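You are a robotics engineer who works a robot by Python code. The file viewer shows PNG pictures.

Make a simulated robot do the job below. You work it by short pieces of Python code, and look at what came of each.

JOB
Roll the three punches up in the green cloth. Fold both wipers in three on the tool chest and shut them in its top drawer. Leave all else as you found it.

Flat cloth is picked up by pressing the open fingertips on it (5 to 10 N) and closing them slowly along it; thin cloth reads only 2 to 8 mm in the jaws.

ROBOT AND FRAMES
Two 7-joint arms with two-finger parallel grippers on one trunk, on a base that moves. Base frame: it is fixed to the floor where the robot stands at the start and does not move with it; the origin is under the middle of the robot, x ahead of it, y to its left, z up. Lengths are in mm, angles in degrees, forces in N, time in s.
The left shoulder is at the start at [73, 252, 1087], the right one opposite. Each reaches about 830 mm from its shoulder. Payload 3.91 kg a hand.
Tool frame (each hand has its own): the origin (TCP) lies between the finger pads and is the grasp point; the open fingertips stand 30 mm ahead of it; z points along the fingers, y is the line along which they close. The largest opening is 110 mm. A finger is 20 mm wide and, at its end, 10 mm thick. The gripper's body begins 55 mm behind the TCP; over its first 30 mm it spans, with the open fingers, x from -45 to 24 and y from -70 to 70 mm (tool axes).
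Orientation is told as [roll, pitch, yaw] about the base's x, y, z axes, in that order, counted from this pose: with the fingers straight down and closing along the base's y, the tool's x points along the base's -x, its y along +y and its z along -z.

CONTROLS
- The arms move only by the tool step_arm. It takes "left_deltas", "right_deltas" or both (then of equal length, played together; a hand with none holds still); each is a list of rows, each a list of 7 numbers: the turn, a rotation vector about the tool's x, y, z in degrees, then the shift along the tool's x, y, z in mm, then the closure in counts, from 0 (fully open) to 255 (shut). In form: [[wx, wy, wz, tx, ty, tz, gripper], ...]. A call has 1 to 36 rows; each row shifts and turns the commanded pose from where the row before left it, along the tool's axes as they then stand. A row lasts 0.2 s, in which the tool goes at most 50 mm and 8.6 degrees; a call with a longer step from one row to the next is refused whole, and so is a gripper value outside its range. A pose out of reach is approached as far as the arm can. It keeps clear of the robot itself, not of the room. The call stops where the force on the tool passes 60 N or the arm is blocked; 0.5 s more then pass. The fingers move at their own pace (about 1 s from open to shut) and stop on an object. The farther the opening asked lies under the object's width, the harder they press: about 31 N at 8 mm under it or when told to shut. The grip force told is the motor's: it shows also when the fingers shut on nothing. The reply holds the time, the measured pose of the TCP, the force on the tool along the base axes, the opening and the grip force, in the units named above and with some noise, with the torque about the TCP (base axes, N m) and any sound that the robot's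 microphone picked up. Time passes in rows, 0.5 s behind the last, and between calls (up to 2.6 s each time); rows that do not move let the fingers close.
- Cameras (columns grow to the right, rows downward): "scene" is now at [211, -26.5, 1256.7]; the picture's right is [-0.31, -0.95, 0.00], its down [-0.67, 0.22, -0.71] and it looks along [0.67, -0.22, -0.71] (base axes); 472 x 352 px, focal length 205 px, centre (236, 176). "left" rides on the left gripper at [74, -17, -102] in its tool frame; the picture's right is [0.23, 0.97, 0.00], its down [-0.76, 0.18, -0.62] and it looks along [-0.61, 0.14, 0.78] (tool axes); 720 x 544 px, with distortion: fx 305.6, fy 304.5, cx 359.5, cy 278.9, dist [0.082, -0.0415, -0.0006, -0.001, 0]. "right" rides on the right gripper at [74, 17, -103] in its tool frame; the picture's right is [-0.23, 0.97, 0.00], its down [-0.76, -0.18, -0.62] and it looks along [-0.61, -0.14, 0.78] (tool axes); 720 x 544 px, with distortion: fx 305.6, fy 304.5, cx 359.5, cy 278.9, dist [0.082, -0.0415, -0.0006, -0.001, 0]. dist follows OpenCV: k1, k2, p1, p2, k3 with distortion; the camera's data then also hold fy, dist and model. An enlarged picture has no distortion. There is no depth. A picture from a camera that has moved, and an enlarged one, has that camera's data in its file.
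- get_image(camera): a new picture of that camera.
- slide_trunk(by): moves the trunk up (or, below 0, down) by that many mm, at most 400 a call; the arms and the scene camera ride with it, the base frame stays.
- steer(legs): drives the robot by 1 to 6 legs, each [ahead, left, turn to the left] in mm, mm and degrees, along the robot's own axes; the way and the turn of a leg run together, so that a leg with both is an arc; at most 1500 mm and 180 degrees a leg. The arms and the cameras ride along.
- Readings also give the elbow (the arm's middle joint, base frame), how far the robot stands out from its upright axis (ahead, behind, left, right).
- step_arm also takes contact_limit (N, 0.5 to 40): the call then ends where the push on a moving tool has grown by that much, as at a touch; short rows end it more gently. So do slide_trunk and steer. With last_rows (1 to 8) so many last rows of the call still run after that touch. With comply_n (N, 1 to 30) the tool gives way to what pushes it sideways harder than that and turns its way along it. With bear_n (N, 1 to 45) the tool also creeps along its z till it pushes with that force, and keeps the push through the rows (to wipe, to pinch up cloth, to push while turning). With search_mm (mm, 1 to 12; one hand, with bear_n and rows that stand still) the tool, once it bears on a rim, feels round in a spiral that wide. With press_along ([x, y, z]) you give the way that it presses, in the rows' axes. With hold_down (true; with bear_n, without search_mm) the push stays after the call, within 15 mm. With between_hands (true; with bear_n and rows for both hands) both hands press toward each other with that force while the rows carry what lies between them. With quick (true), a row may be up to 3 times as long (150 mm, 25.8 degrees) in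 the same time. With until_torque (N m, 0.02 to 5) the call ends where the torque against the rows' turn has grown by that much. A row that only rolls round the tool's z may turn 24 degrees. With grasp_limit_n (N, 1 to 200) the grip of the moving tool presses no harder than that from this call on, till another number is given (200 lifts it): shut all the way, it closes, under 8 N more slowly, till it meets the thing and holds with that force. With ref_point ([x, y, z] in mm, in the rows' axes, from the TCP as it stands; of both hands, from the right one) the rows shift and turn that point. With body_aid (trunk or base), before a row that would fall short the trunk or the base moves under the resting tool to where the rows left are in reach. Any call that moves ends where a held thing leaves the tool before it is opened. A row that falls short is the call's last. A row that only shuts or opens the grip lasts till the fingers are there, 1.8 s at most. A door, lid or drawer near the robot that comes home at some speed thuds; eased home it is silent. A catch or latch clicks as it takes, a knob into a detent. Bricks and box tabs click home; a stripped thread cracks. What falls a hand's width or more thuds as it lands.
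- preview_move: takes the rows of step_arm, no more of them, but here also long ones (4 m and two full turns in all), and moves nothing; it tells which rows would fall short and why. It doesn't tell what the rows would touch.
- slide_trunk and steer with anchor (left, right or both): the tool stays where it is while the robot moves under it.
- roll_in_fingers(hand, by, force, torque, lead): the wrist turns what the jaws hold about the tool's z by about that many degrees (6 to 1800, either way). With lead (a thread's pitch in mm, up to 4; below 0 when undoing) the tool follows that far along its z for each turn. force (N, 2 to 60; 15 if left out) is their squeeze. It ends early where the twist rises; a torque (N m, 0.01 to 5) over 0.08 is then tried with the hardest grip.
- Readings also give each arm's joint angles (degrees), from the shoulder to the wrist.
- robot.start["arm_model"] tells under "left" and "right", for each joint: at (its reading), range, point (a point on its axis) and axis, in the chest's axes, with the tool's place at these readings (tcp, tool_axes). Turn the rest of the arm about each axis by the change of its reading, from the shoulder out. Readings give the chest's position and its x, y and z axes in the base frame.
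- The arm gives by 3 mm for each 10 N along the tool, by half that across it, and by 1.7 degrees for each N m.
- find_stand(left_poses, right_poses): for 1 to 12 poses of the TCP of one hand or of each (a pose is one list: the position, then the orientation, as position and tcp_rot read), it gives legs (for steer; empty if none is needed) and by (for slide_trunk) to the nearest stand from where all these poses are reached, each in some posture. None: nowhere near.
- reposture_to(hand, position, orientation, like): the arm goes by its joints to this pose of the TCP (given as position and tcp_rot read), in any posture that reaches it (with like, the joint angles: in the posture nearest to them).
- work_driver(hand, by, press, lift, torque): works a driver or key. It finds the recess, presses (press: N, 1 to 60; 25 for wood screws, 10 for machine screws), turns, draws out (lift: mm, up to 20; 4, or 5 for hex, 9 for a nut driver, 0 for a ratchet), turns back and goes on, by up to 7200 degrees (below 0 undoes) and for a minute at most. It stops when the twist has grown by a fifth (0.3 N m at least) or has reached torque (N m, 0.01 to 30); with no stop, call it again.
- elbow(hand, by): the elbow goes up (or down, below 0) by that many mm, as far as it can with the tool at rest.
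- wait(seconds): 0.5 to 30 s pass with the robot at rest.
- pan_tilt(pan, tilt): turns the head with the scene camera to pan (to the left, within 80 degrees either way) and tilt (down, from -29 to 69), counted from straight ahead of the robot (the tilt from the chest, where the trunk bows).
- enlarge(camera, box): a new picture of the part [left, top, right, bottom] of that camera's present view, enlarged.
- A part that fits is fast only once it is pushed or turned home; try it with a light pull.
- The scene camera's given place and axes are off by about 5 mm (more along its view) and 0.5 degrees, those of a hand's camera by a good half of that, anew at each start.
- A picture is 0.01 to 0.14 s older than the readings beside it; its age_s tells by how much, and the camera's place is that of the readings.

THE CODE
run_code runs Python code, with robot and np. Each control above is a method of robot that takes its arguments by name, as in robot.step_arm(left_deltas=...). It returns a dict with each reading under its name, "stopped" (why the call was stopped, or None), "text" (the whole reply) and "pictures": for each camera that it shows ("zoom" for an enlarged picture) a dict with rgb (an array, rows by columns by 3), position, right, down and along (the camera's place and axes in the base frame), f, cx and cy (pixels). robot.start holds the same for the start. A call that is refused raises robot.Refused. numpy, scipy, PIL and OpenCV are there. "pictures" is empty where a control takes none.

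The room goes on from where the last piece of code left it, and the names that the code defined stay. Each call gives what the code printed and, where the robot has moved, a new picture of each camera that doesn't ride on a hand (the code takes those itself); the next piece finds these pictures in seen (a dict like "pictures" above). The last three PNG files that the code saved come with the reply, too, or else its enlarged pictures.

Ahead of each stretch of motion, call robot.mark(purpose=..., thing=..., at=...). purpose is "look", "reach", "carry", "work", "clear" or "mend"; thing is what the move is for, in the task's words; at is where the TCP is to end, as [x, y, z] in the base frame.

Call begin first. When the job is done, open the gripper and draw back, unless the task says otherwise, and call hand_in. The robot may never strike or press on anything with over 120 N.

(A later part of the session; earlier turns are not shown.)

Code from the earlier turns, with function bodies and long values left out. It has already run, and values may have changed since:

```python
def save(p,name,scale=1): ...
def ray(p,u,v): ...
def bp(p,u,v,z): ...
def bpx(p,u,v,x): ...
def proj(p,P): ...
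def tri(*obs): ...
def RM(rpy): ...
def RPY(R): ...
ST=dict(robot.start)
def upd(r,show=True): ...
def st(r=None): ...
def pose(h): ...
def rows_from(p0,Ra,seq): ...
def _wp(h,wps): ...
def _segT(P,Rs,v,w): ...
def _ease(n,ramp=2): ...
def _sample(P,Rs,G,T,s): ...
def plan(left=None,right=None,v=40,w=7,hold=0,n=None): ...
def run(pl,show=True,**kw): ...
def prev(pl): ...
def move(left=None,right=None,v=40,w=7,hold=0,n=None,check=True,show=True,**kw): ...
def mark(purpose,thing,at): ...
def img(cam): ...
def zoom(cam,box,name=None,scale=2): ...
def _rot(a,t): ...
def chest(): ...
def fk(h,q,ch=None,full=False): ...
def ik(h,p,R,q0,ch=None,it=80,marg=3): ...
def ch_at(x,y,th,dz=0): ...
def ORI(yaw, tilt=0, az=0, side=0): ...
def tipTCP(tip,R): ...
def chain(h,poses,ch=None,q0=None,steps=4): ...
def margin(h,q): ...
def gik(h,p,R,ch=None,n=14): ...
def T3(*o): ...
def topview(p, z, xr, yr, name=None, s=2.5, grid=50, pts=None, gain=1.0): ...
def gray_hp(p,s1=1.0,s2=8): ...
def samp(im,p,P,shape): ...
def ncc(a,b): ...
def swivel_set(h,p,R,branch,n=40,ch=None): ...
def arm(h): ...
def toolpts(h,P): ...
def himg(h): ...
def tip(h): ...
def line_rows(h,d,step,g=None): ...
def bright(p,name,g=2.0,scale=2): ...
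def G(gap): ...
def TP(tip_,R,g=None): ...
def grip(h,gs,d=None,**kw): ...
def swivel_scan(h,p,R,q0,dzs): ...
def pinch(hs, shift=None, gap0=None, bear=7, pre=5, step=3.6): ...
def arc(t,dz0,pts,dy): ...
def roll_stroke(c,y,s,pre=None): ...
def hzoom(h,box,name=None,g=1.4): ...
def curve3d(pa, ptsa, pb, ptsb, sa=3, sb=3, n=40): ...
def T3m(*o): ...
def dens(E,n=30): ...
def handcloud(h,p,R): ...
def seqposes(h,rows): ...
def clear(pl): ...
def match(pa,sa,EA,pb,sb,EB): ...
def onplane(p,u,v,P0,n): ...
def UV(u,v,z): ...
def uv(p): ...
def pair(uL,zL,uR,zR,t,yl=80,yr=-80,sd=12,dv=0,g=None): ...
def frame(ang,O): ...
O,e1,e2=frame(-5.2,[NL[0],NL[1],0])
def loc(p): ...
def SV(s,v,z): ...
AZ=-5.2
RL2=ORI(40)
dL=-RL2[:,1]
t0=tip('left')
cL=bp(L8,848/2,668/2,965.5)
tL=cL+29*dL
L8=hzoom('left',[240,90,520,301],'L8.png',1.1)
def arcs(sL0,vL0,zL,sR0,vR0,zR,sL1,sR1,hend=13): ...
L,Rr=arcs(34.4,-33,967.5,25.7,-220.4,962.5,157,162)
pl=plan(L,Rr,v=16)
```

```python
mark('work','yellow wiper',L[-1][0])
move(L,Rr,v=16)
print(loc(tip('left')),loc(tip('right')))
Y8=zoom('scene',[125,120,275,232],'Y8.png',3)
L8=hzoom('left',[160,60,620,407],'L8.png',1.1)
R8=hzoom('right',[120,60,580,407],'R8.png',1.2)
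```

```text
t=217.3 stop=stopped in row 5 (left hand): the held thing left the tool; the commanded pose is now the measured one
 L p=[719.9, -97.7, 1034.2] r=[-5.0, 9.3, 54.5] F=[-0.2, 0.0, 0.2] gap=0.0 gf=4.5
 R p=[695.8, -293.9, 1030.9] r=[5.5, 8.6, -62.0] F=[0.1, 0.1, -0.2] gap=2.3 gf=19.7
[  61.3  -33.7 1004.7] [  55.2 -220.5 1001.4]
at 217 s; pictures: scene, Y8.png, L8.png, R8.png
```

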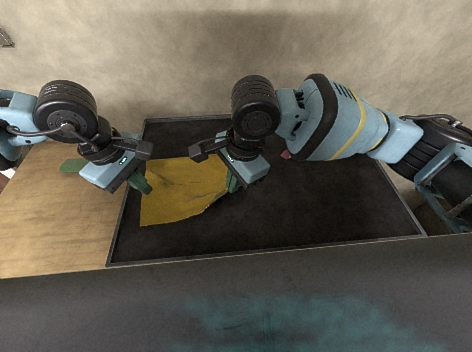

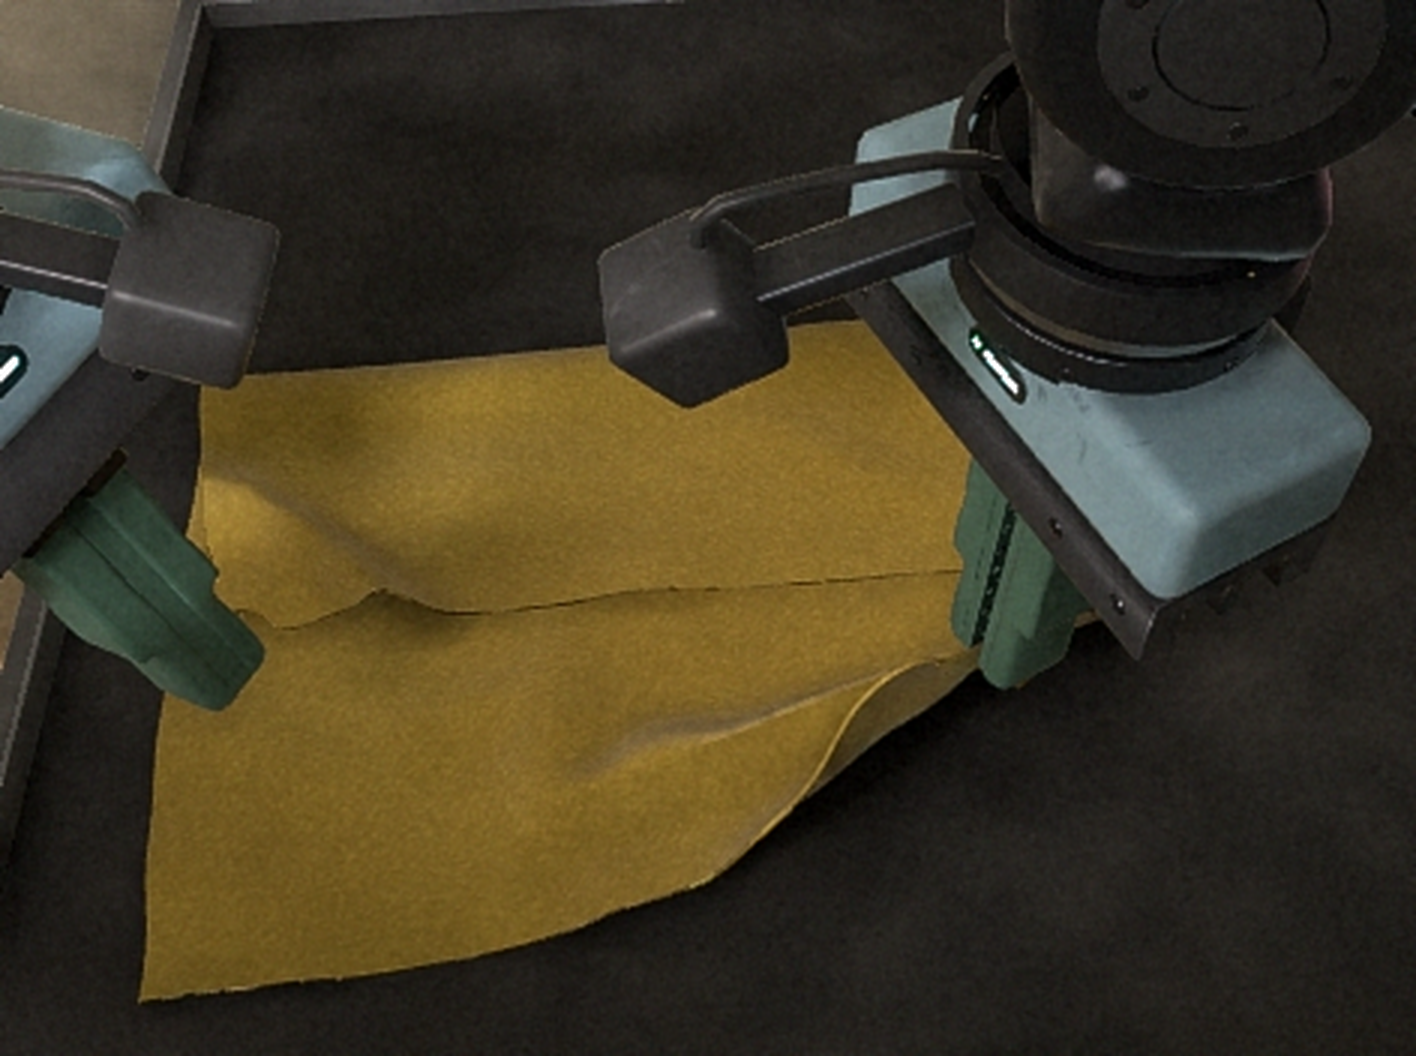

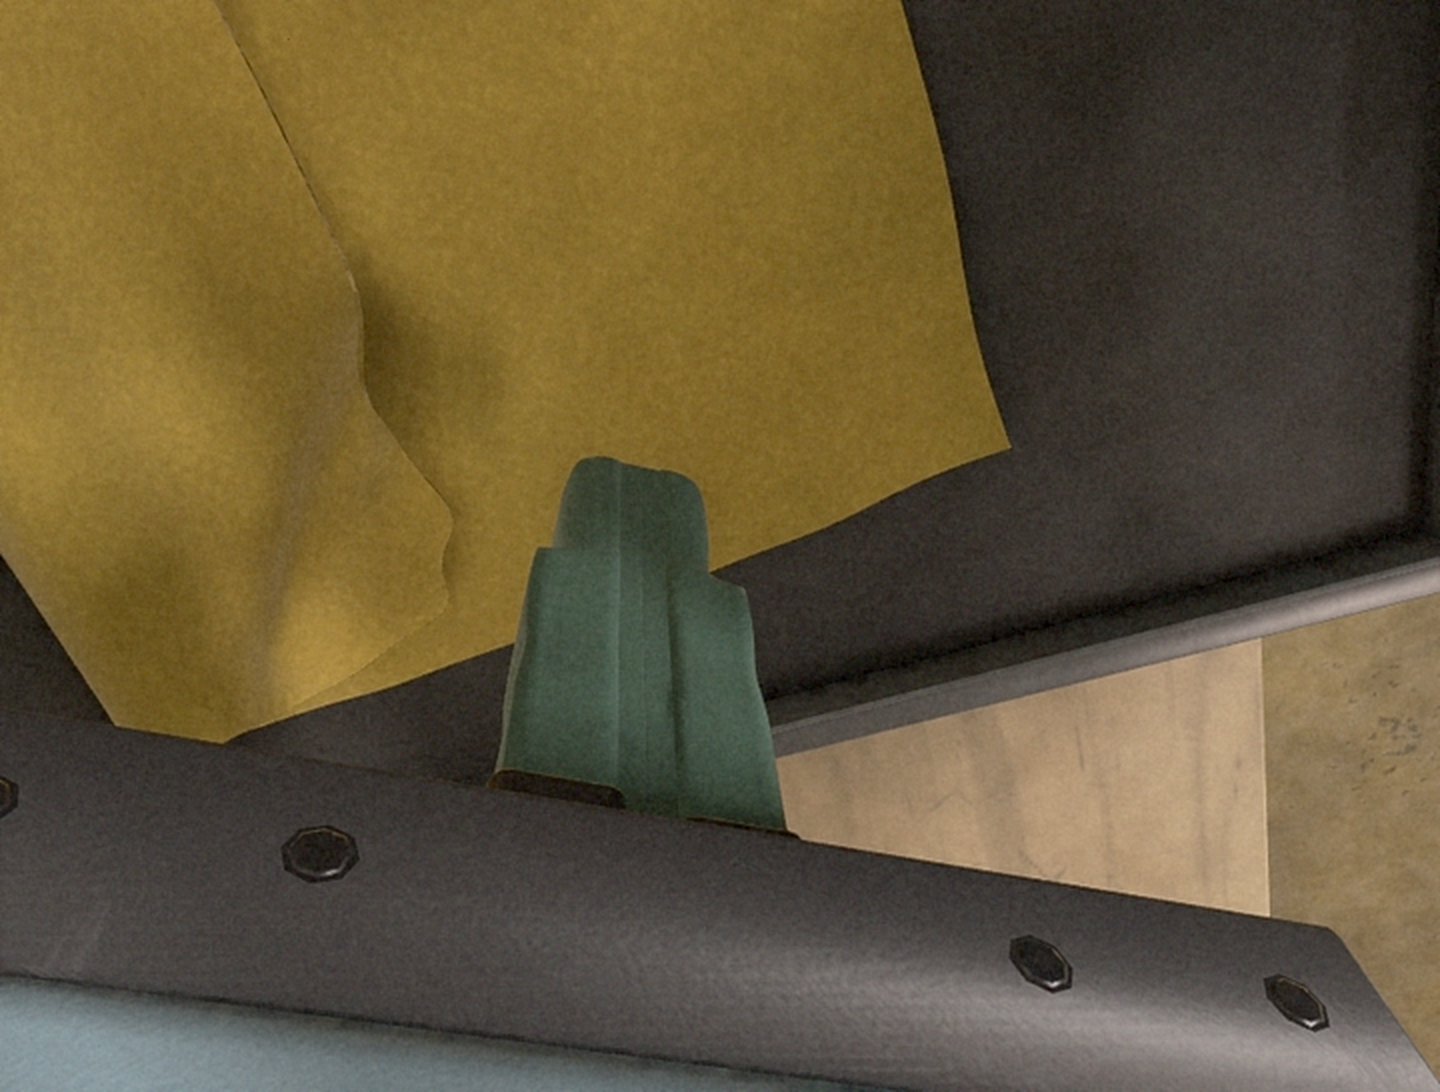

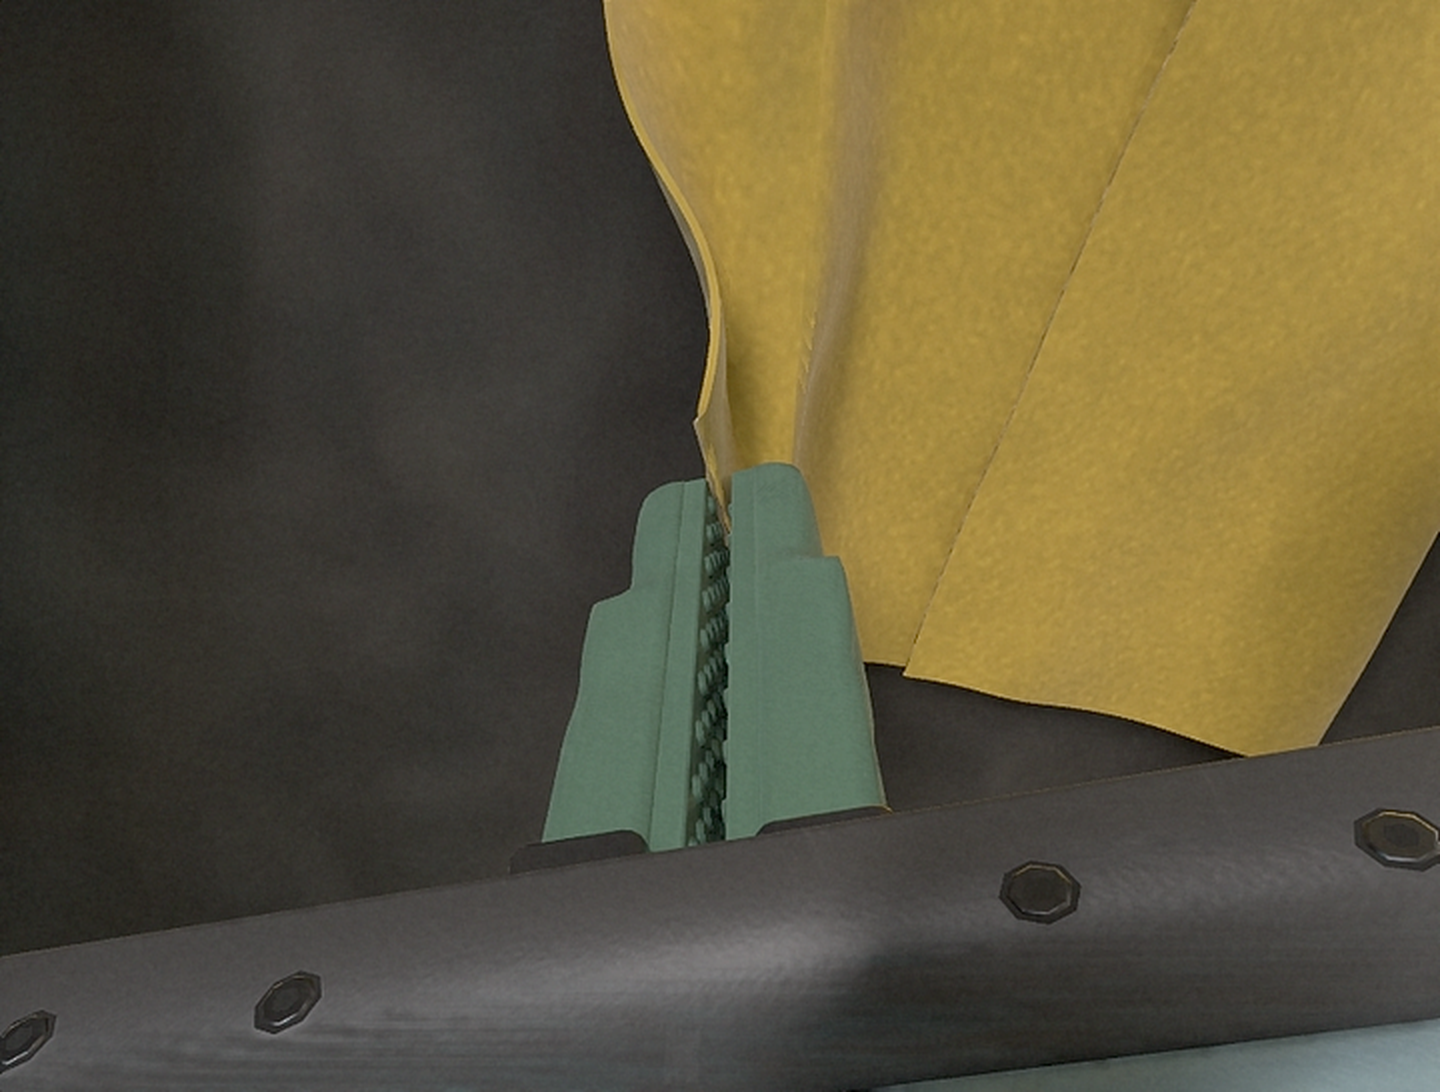

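```python
cL=bp(L8,1011/2,447/2,965.5);print('corner',loc(cL),'hem',loc(bp(L8,902/2,0,965.5)),'side',loc(bp(L8,712/2,572/2,965.5)),loc(bp(L8,230/2,742/2,965.5)))
print('inner edge L',[loc(bp(L8,u/2,v/2,967.5)) for u,v in[(215,0),(300,165),(445,500),(440,615)]],'fold',loc(bp(L8,0,555/2,968)),loc(bp(L8,115/2,724/2,968)))
print('inner edge R',[loc(bp(R8,u/2,v/2,963.5)) for u,v in[(904,676),(1050,320),(1195,0)]],'fold',loc(bp(R8,1322/2,743/2,964)),loc(bp(R8,1440/2,532/2,964)))
print('scene',[loc(bp(Y8,u/3,v/3,967)) for u,v in[(138,1001),(560,940),(280,630),(640,592),(960,571),(245,375),(600,346),(860,322)]])
```

```text
corner [ -5.7 -16.3 965.5] hem [  2.8 -90.2 965.5] side [ 53.5  -6.9 965.5] [167.7   4.3 965.5]
inner edge L [array([ 104.7, -120.6,  967.5]), array([101.7, -96. , 967.5]), array([ 99.4, -35.7, 967.5]), array([109.3, -13.2, 967.5])] fold [191.2 -49.4 968. ] [189.   -7.7 968. ]
inner edge R [array([ 108.1, -252.4,  963.5]), array([ 103.3, -178.3,  963.5]), array([ 102.2, -128.7,  963.5])] fold [ 207.  -238.8  964. ] [ 199.4 -188.3  964. ]
scene [array([-11.3, -12.8, 967. ]), array([  -0.3, -112.9,  967. ]), array([ 94.8, -27.2, 967. ]), array([ 102.7, -124.7,  967. ]), array([ 105.5, -213.5,  967. ]), array([187.9,   0.4, 967. ]), array([ 194.4, -105.6,  967. ]), array([ 200.4, -184.7,  967. ])]
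at 217 s; pictures: none, as the robot has not moved
```

```python
RL2=ORI(47.5);dL=-RL2[:,1]
tL=cL+(13+20)*dL;tL[2]=966.5
L=[TP(tL+[6,0,18],ORI(49,0,AZ,-3),G(40)),TP(tL,RL2,G(41))]
pl=plan(L,None,v=14);clear(pl)
mark('mend','yellow wiper',tL+[0,0,28])
move(L,None,v=14)
pinch(['left'],shift={'left':18*dL},pre=4,bear=8,step=3.4)
print(loc(tip('left')),loc(tip('right')))
Y8=zoom('scene',[110,130,260,242],'Y8.png',3)
L8=hzoom('left',[240,90,520,301],'L8.png',1.1)
```

```text
clear [21, 17, 21, 24, 24, 23, 22]
span [187, 186, 186, 187, 189, 190, 191]
t=219.2 stop=None
 L p=[677.8, -101.7, 997.2] r=[-0.1, -0.1, 47.4] F=[0.1, -0.1, 0.0] gap=40.3 gf=0.0
 R p=[695.8, -294.0, 1031.1] r=[5.5, 8.5, -61.9] F=[0.1, 0.0, -0.1] gap=2.3 gf=19.8
t=222.9 stop=None
 L p=[691.4, -114.0, 994.4] r=[-0.1, -0.1, 47.5] F=[-1.4, 1.9, 9.6] gap=2.3 gf=13.4
 R p=[695.3, -293.9, 1031.3] r=[5.5, 8.5, -61.9] F=[0.1, 0.0, 0.1] gap=2.3 gf=20.0
[ 34.6 -47.  964.4] [  54.7 -220.6 1001.8]
at 223 s; pictures: scene, Y8.png, L8.png
```

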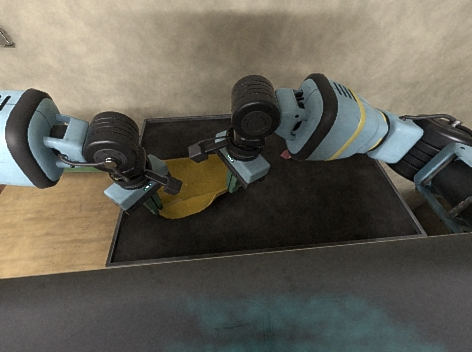

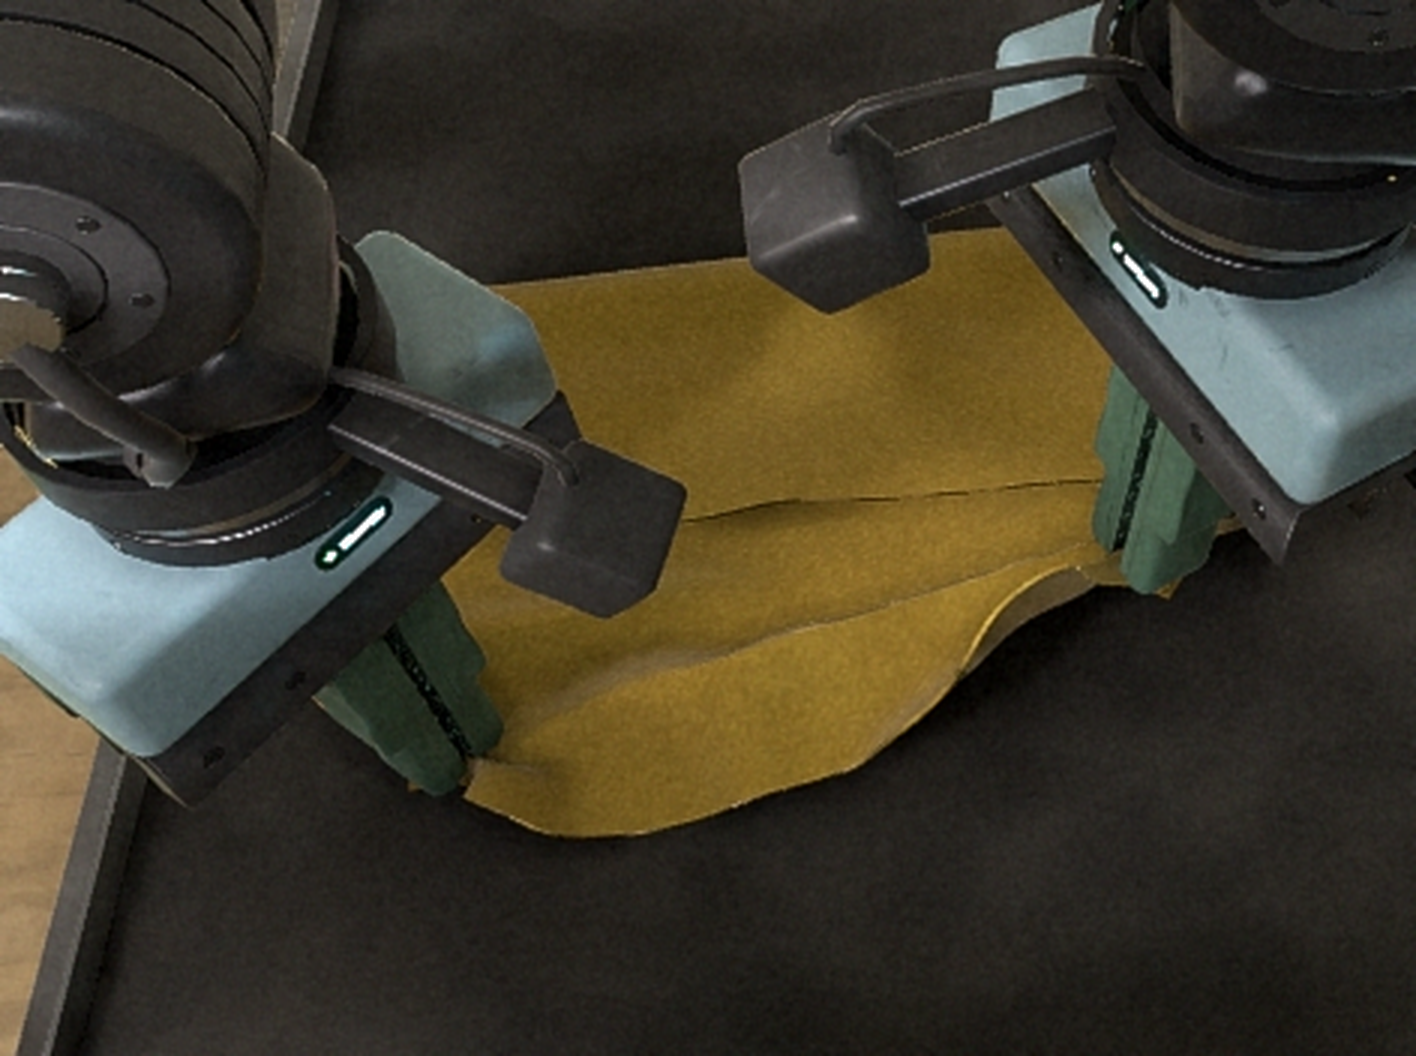

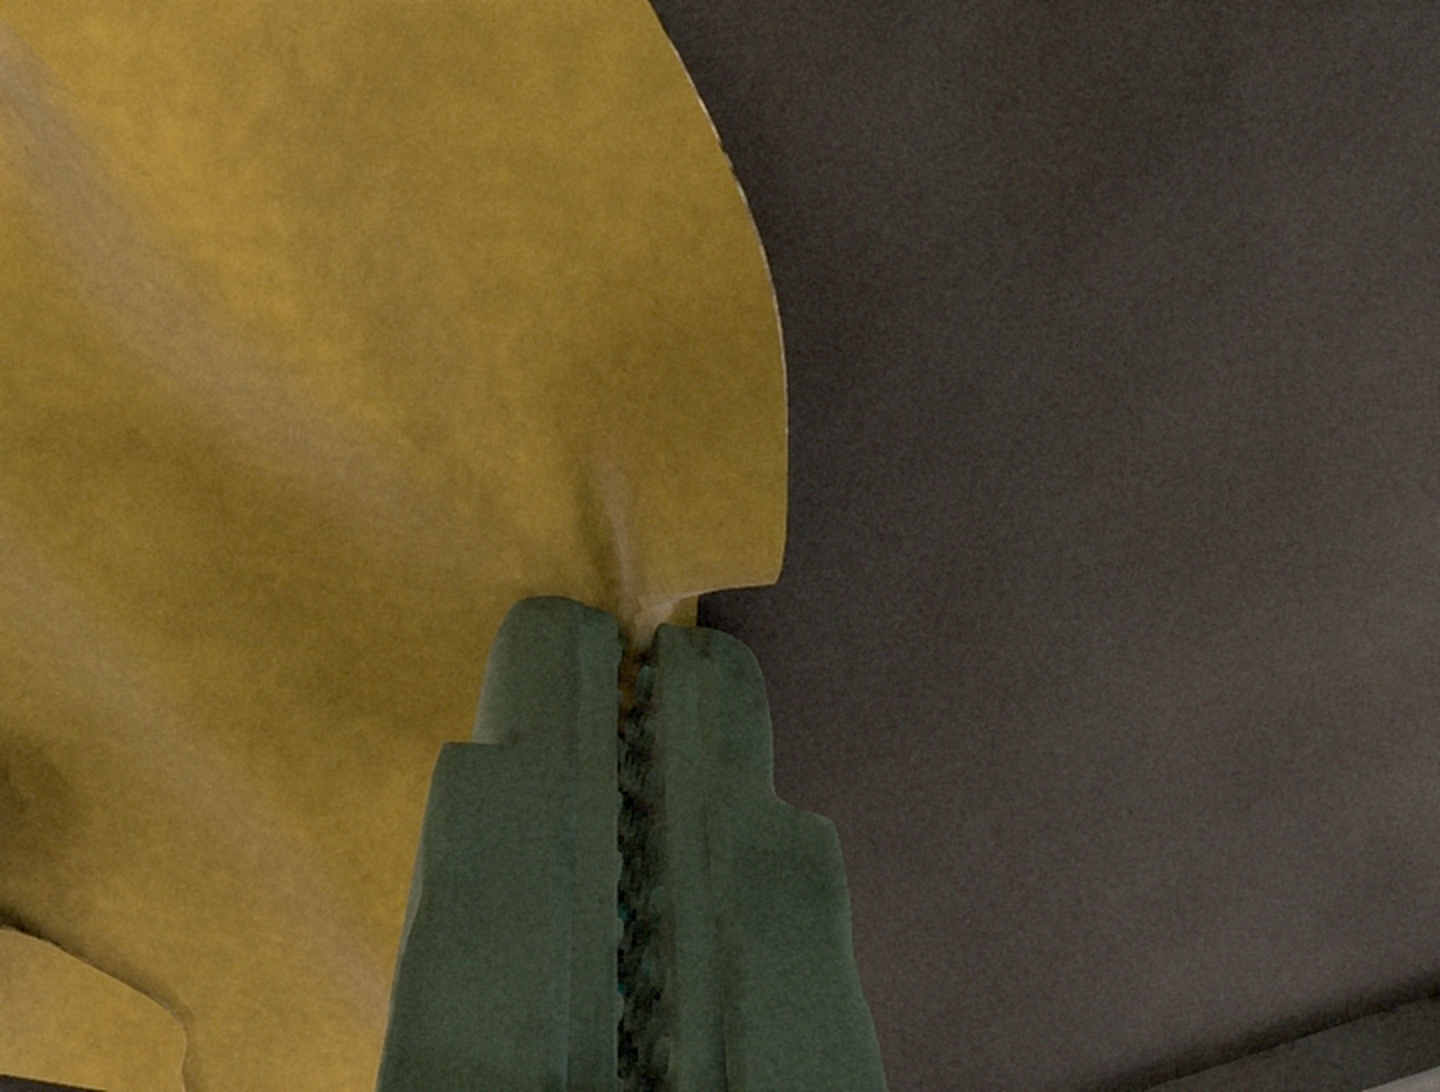

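```python
AZ2=-1.4
L=[TP(SV(36,-47,977),ORI(47.5,0,AZ2,-2)),TP(SV(47,-47,996),ORI(50,0,AZ2,-8)),TP(SV(72,-45.5,1013),ORI(60,0,AZ2,-12)),TP(SV(100,-44,1018),ORI(75,0,AZ2,-13)),TP(SV(128,-42.5,1008),ORI(90,0,AZ2,-13)),TP(SV(148,-41.5,992),ORI(98,0,AZ2,-12)),TP(SV(156,-41,981),ORI(102,0,AZ2,-12))]
Rr=[TP(SV(56,-220.5,1002),ORI(-62,0,AZ2,10)),TP(SV(62,-221,1005),ORI(-63,0,AZ2,11)),TP(SV(82,-222,1014),ORI(-68,0,AZ2,12)),TP(SV(110,-222,1017),ORI(-77,0,AZ2,13)),TP(SV(140,-221.5,1005),ORI(-85,0,AZ2,13)),TP(SV(162,-221,987),ORI(-87,0,AZ2,12)),TP(SV(170,-221,974),ORI(-87,0,AZ2,12))]
pl=plan(L,Rr,v=13);clear(pl)
mark('work','yellow wiper',L[-1][0])
move(L,Rr,v=13)
print(loc(tip('left')),loc(tip('right')))
Y8=zoom('scene',[125,120,275,232],'Y8.png',3)
L8=hzoom('left',[160,60,620,407],'L8.png',1.1)
R8=hzoom('right',[120,60,580,407],'R8.png',1.2)
```

```text
clear [8, 10, 16, 19, 18, 19, 19, 22, 26, 30, 34, 36, 35, 34, 35, 35]
span [178, 177, 175, 175, 176, 177, 177, 178, 178, 179, 179, 180, 180, 180, 180, 181]
t=226.4 stop=None
 L p=[812.4, -113.2, 1006.7] r=[2.8, 11.6, 102.3] F=[-0.3, -0.4, 1.7] gap=2.1 gf=13.4
 R p=[811.2, -306.5, 1002.7] r=[1.0, 12.0, -86.8] F=[0.1, 0.4, 0.0] gap=2.3 gf=19.4
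[155.4 -41.5 977.3] [ 170.9 -221.7  973.4]
at 229 s; pictures: scene, Y8.png, L8.png, R8.png
```

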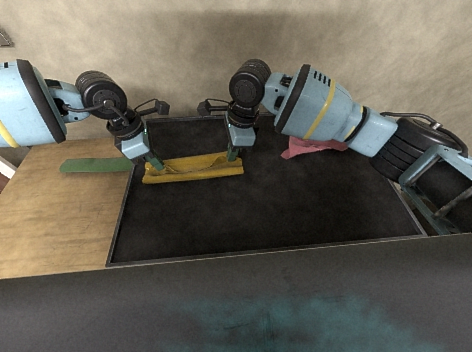

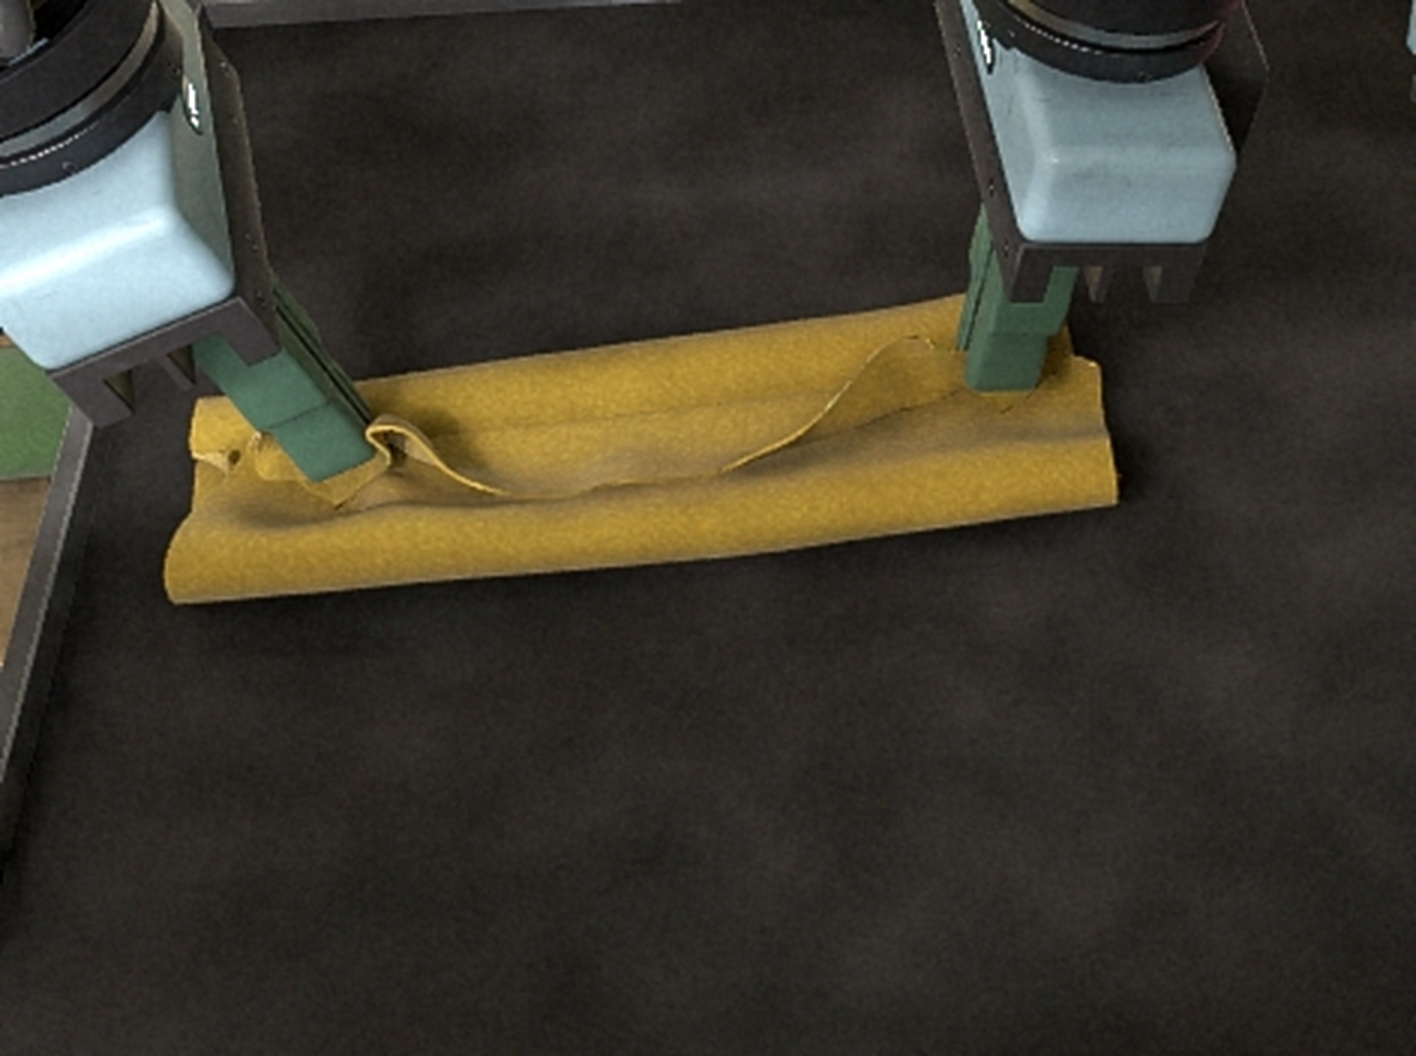

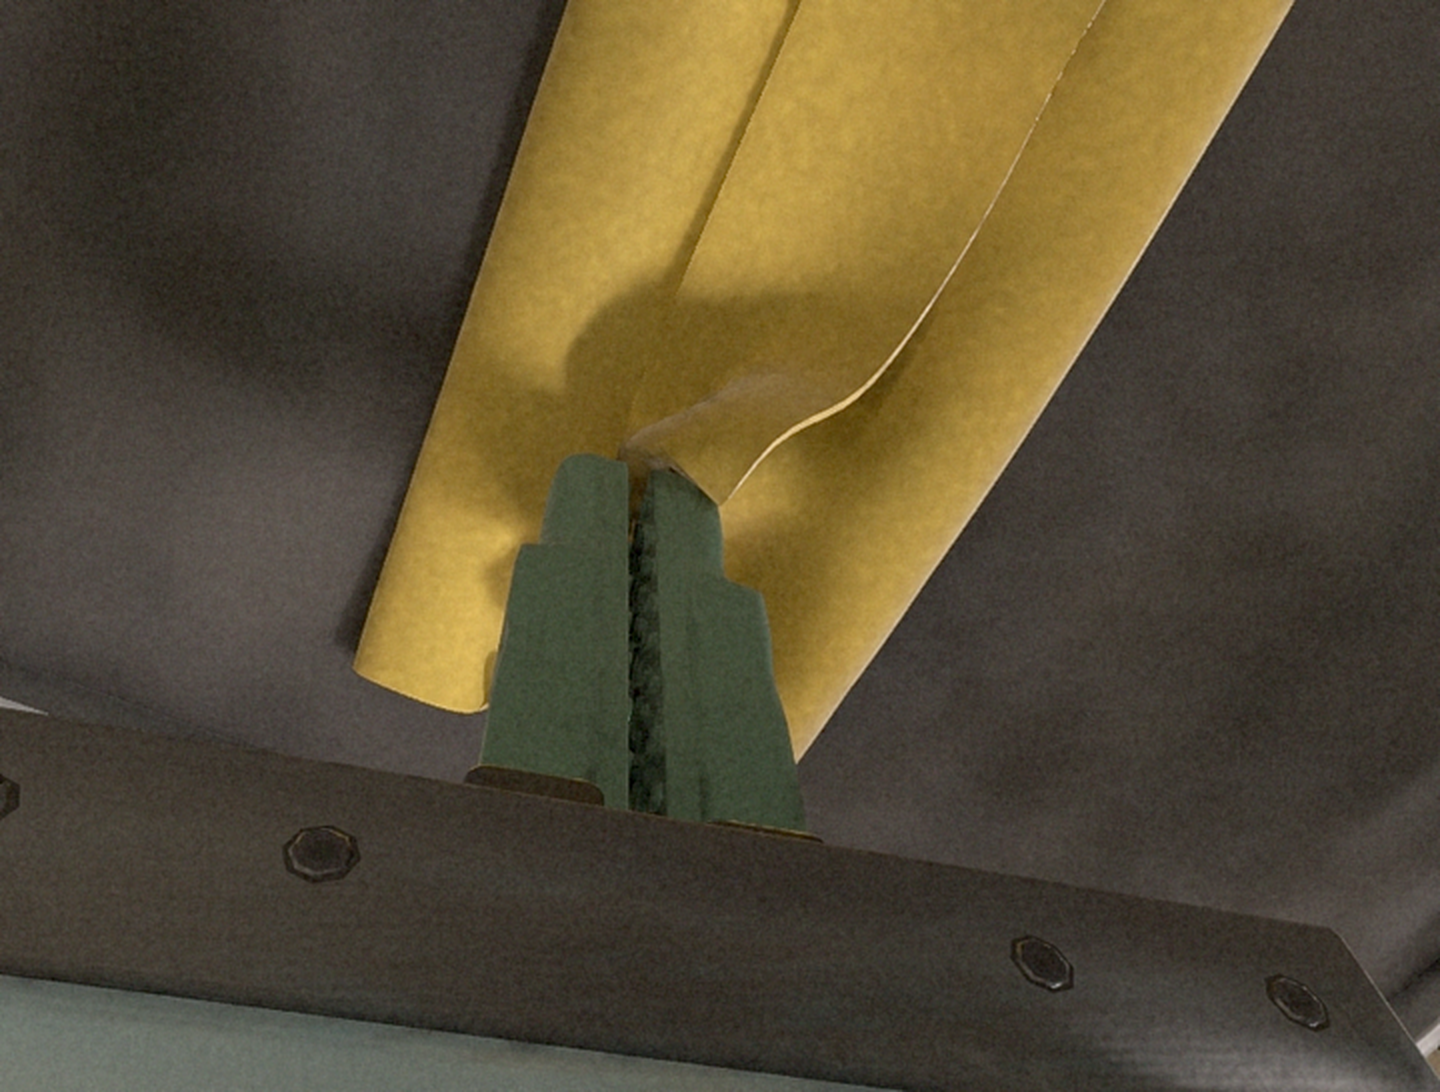

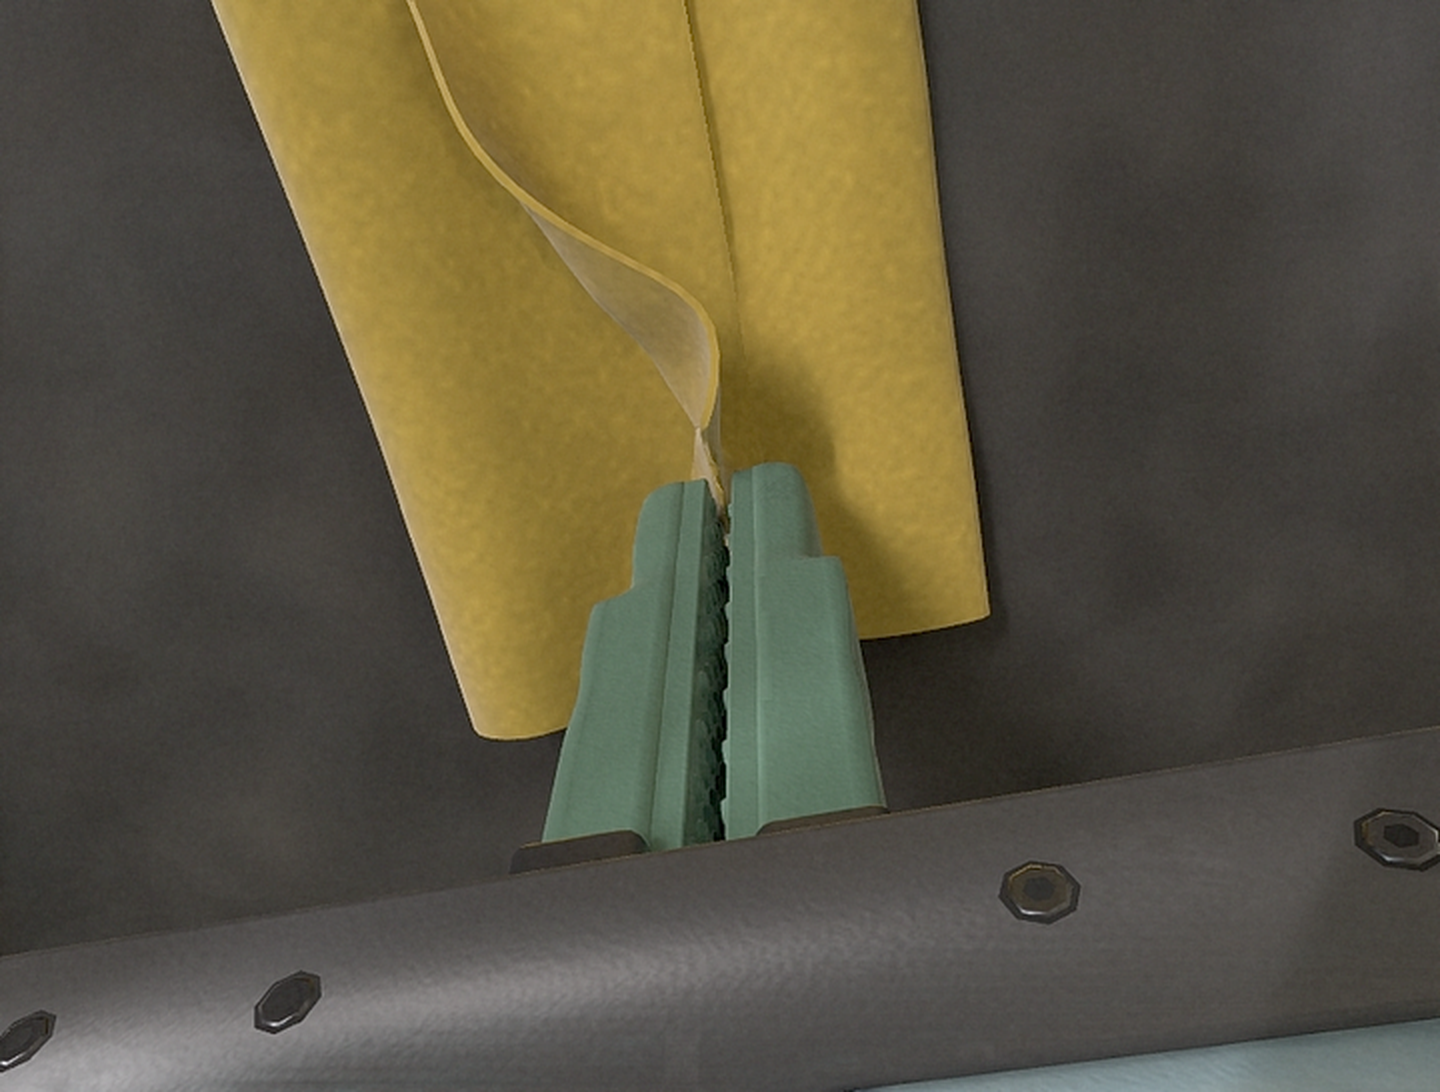

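```python
O_old,e1_old,e2_old=O.copy(),e1.copy(),e2.copy()
print('near',[loc(bp(Y8,u/3,v/3,969)) for u,v in[(175,604),(500,580),(800,545),(1116,505)]])
print('far',[loc(bp(Y8,u/3,v/3,970)) for u,v in[(196,400),(400,378),(700,335),(960,296)]])
print('cuff fold',[loc(bp(Y8,u/3,v/3,972)) for u,v in[(470,432),(650,413),(830,392)]],'cuff edge',[loc(bp(Y8,u/3,v/3,974)) for u,v in[(500,493),(600,487),(720,472)]])
match(R8,2,[(410,0),(465,130),(525,200),(620,255),(700,310),(712,400)],Y8,3,[(600,487),(720,472),(790,443),(840,390),(880,350),(915,337),(935,345)])
print('R',[loc(bp(R8,u/2,v/2,966)) for u,v in[(215,0),(478,735),(917,0),(990,612),(685,0),(742,340)]])
print('L',[loc(bp(L8,u/2,v/2,970)) for u,v in[(1295,0),(800,757),(567,0),(355,667),(800,0),(680,290),(1100,0),(950,280)]])
topview(Y8,970,(700,900),(-360,-30),'T.png',s=4,grid=20)
```

```text
near [array([103.4,   2.1, 969. ]), array([107.2, -86.2, 969. ]), array([ 115.2, -168.9,  969. ]), array([ 124.9, -258.6,  969. ])]
far [array([176. ,  11.2, 970. ]), array([181.8, -47.9, 970. ]), array([ 194.7, -136.5,  970. ]), array([ 206.9, -215.9,  970. ])]
cuff fold [array([158.2, -72.1, 972. ]), array([ 162.9, -124. ,  972. ]), array([ 168.4, -176.7,  972. ])] cuff edge [array([133.8, -84.2, 974. ]), array([ 134.6, -112.3,  974. ]), array([ 138.3, -146. ,  974. ])]
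(410, 0) [739. 464.] (array([ 785. , -227.7,  977.6]), [0.0, 0.0])
(465, 130) [788. 444.] (array([ 788.2, -242.2,  980.3]), [0.1, 0.1])
(525, 200) [817. 415.] (array([ 794.5, -251.2,  984.4]), [0.0, 0.0])
(620, 255) [843. 387.] (array([ 804.6, -259.3,  983.2]), [0.0, 0.0])
(700, 310) [868. 362.] (array([ 813.4, -267.4,  983. ]), [0.1, 0.1])
(712, 400) [902. 342.] (array([ 813.5, -277.8,  990.2]), [0.0, 0.0])
R [array([ 108.9, -147.5,  966. ]), array([ 122., -259.,  966.]), array([ 200.4, -155.3,  966. ]), array([ 212.7, -241.3,  966. ]), array([ 170.5, -152.8,  966. ]), array([ 174.7, -195.1,  966. ])]
L [array([ 111.4, -146.9,  970. ]), array([103.6, -16.5, 970. ]), array([196., -97., 970.]), array([182.7,   3.1, 970. ]), array([ 170. , -112.4,  970. ]), array([165.4, -74.7, 970. ]), array([ 135., -133.,  970.]), array([130.9, -95.6, 970. ])]
at 229 s; pictures: T.png
```

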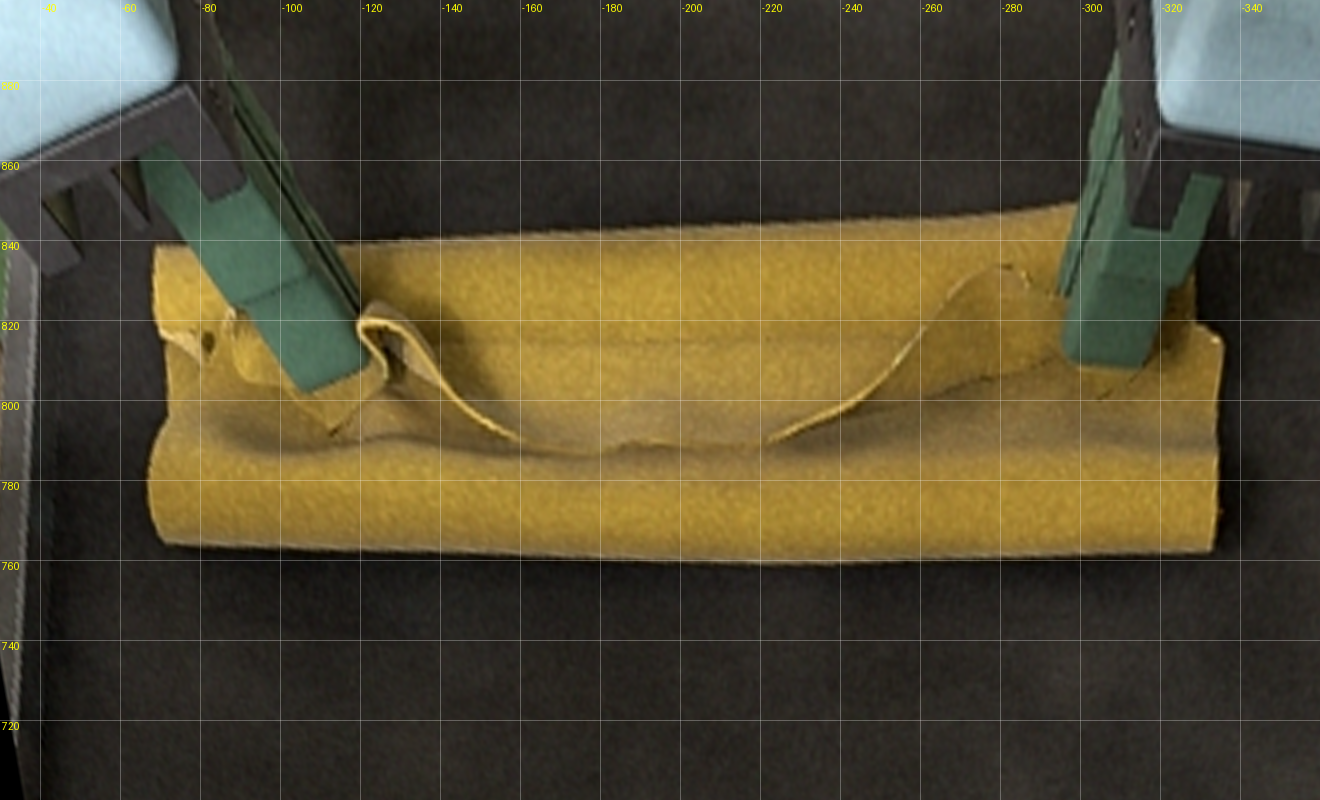

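```python
tl=tip('left');tr=tip('right')
L=[TP(tl+[-8,0,9],ORI(102,0,AZ2,-11)),TP(tl+[-13,1,2],ORI(104,0,AZ2,-8))]
Rr=[TP(tr+[-1,0,1],ORI(-87,0,AZ2,11)),TP(tr+[-2,-1,-1],ORI(-87,0,AZ2,9))]
pl=plan(L,Rr,v=8);clear(pl)
mark('work','yellow wiper',L[-1][0])
move(L,Rr,v=8)
tl=tip('left');tr=tip('right')
L=[TP(tl+[2,1,0],ORI(104,0,AZ2,-8),G(14))]
Rr=[TP(tr+[2,-1,0],ORI(-87,0,AZ2,9),G(14))]
mark('clear','yellow wiper',L[-1][0])
move(L,Rr,v=8,hold=1)
print(tip('left'),tip('right'))
Y8=zoom('scene',[125,120,275,232],'Y8.png',3)
topview(Y8,970,(700,900),(-360,-30),'T.png',s=4,grid=20)
L8=hzoom('left',[160,60,620,407],'L8.png',1.1)
R8=hzoom('right',[120,60,580,407],'R8.png',1.2)
```

```text
clear [35, 34, 31, 26, 23]
span [181, 181, 182, 183, 183]
t=230.2 stop=None
 L p=[799.6, -114.3, 1009.3] r=[2.3, 7.8, 104.4] F=[0.3, -0.8, 0.5] gap=2.1 gf=12.8
 R p=[809.1, -304.8, 1002.2] r=[0.5, 9.0, -87.2] F=[0.3, 0.7, 0.1] gap=2.3 gf=19.7
t=231.2 stop=None
 L p=[801.4, -112.9, 1009.1] r=[2.4, 7.8, 103.9] F=[-0.2, 0.1, 0.4] gap=13.3 gf=0.1
 R p=[810.9, -306.0, 1002.6] r=[1.0, 9.0, -87.1] F=[0.1, 0.1, 0.1] gap=13.3 gf=0.1
[ 801.2 -117.2  979.4] [ 811.2 -301.3  973. ]
at 231 s; pictures: scene, T.png, L8.png, R8.png
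```

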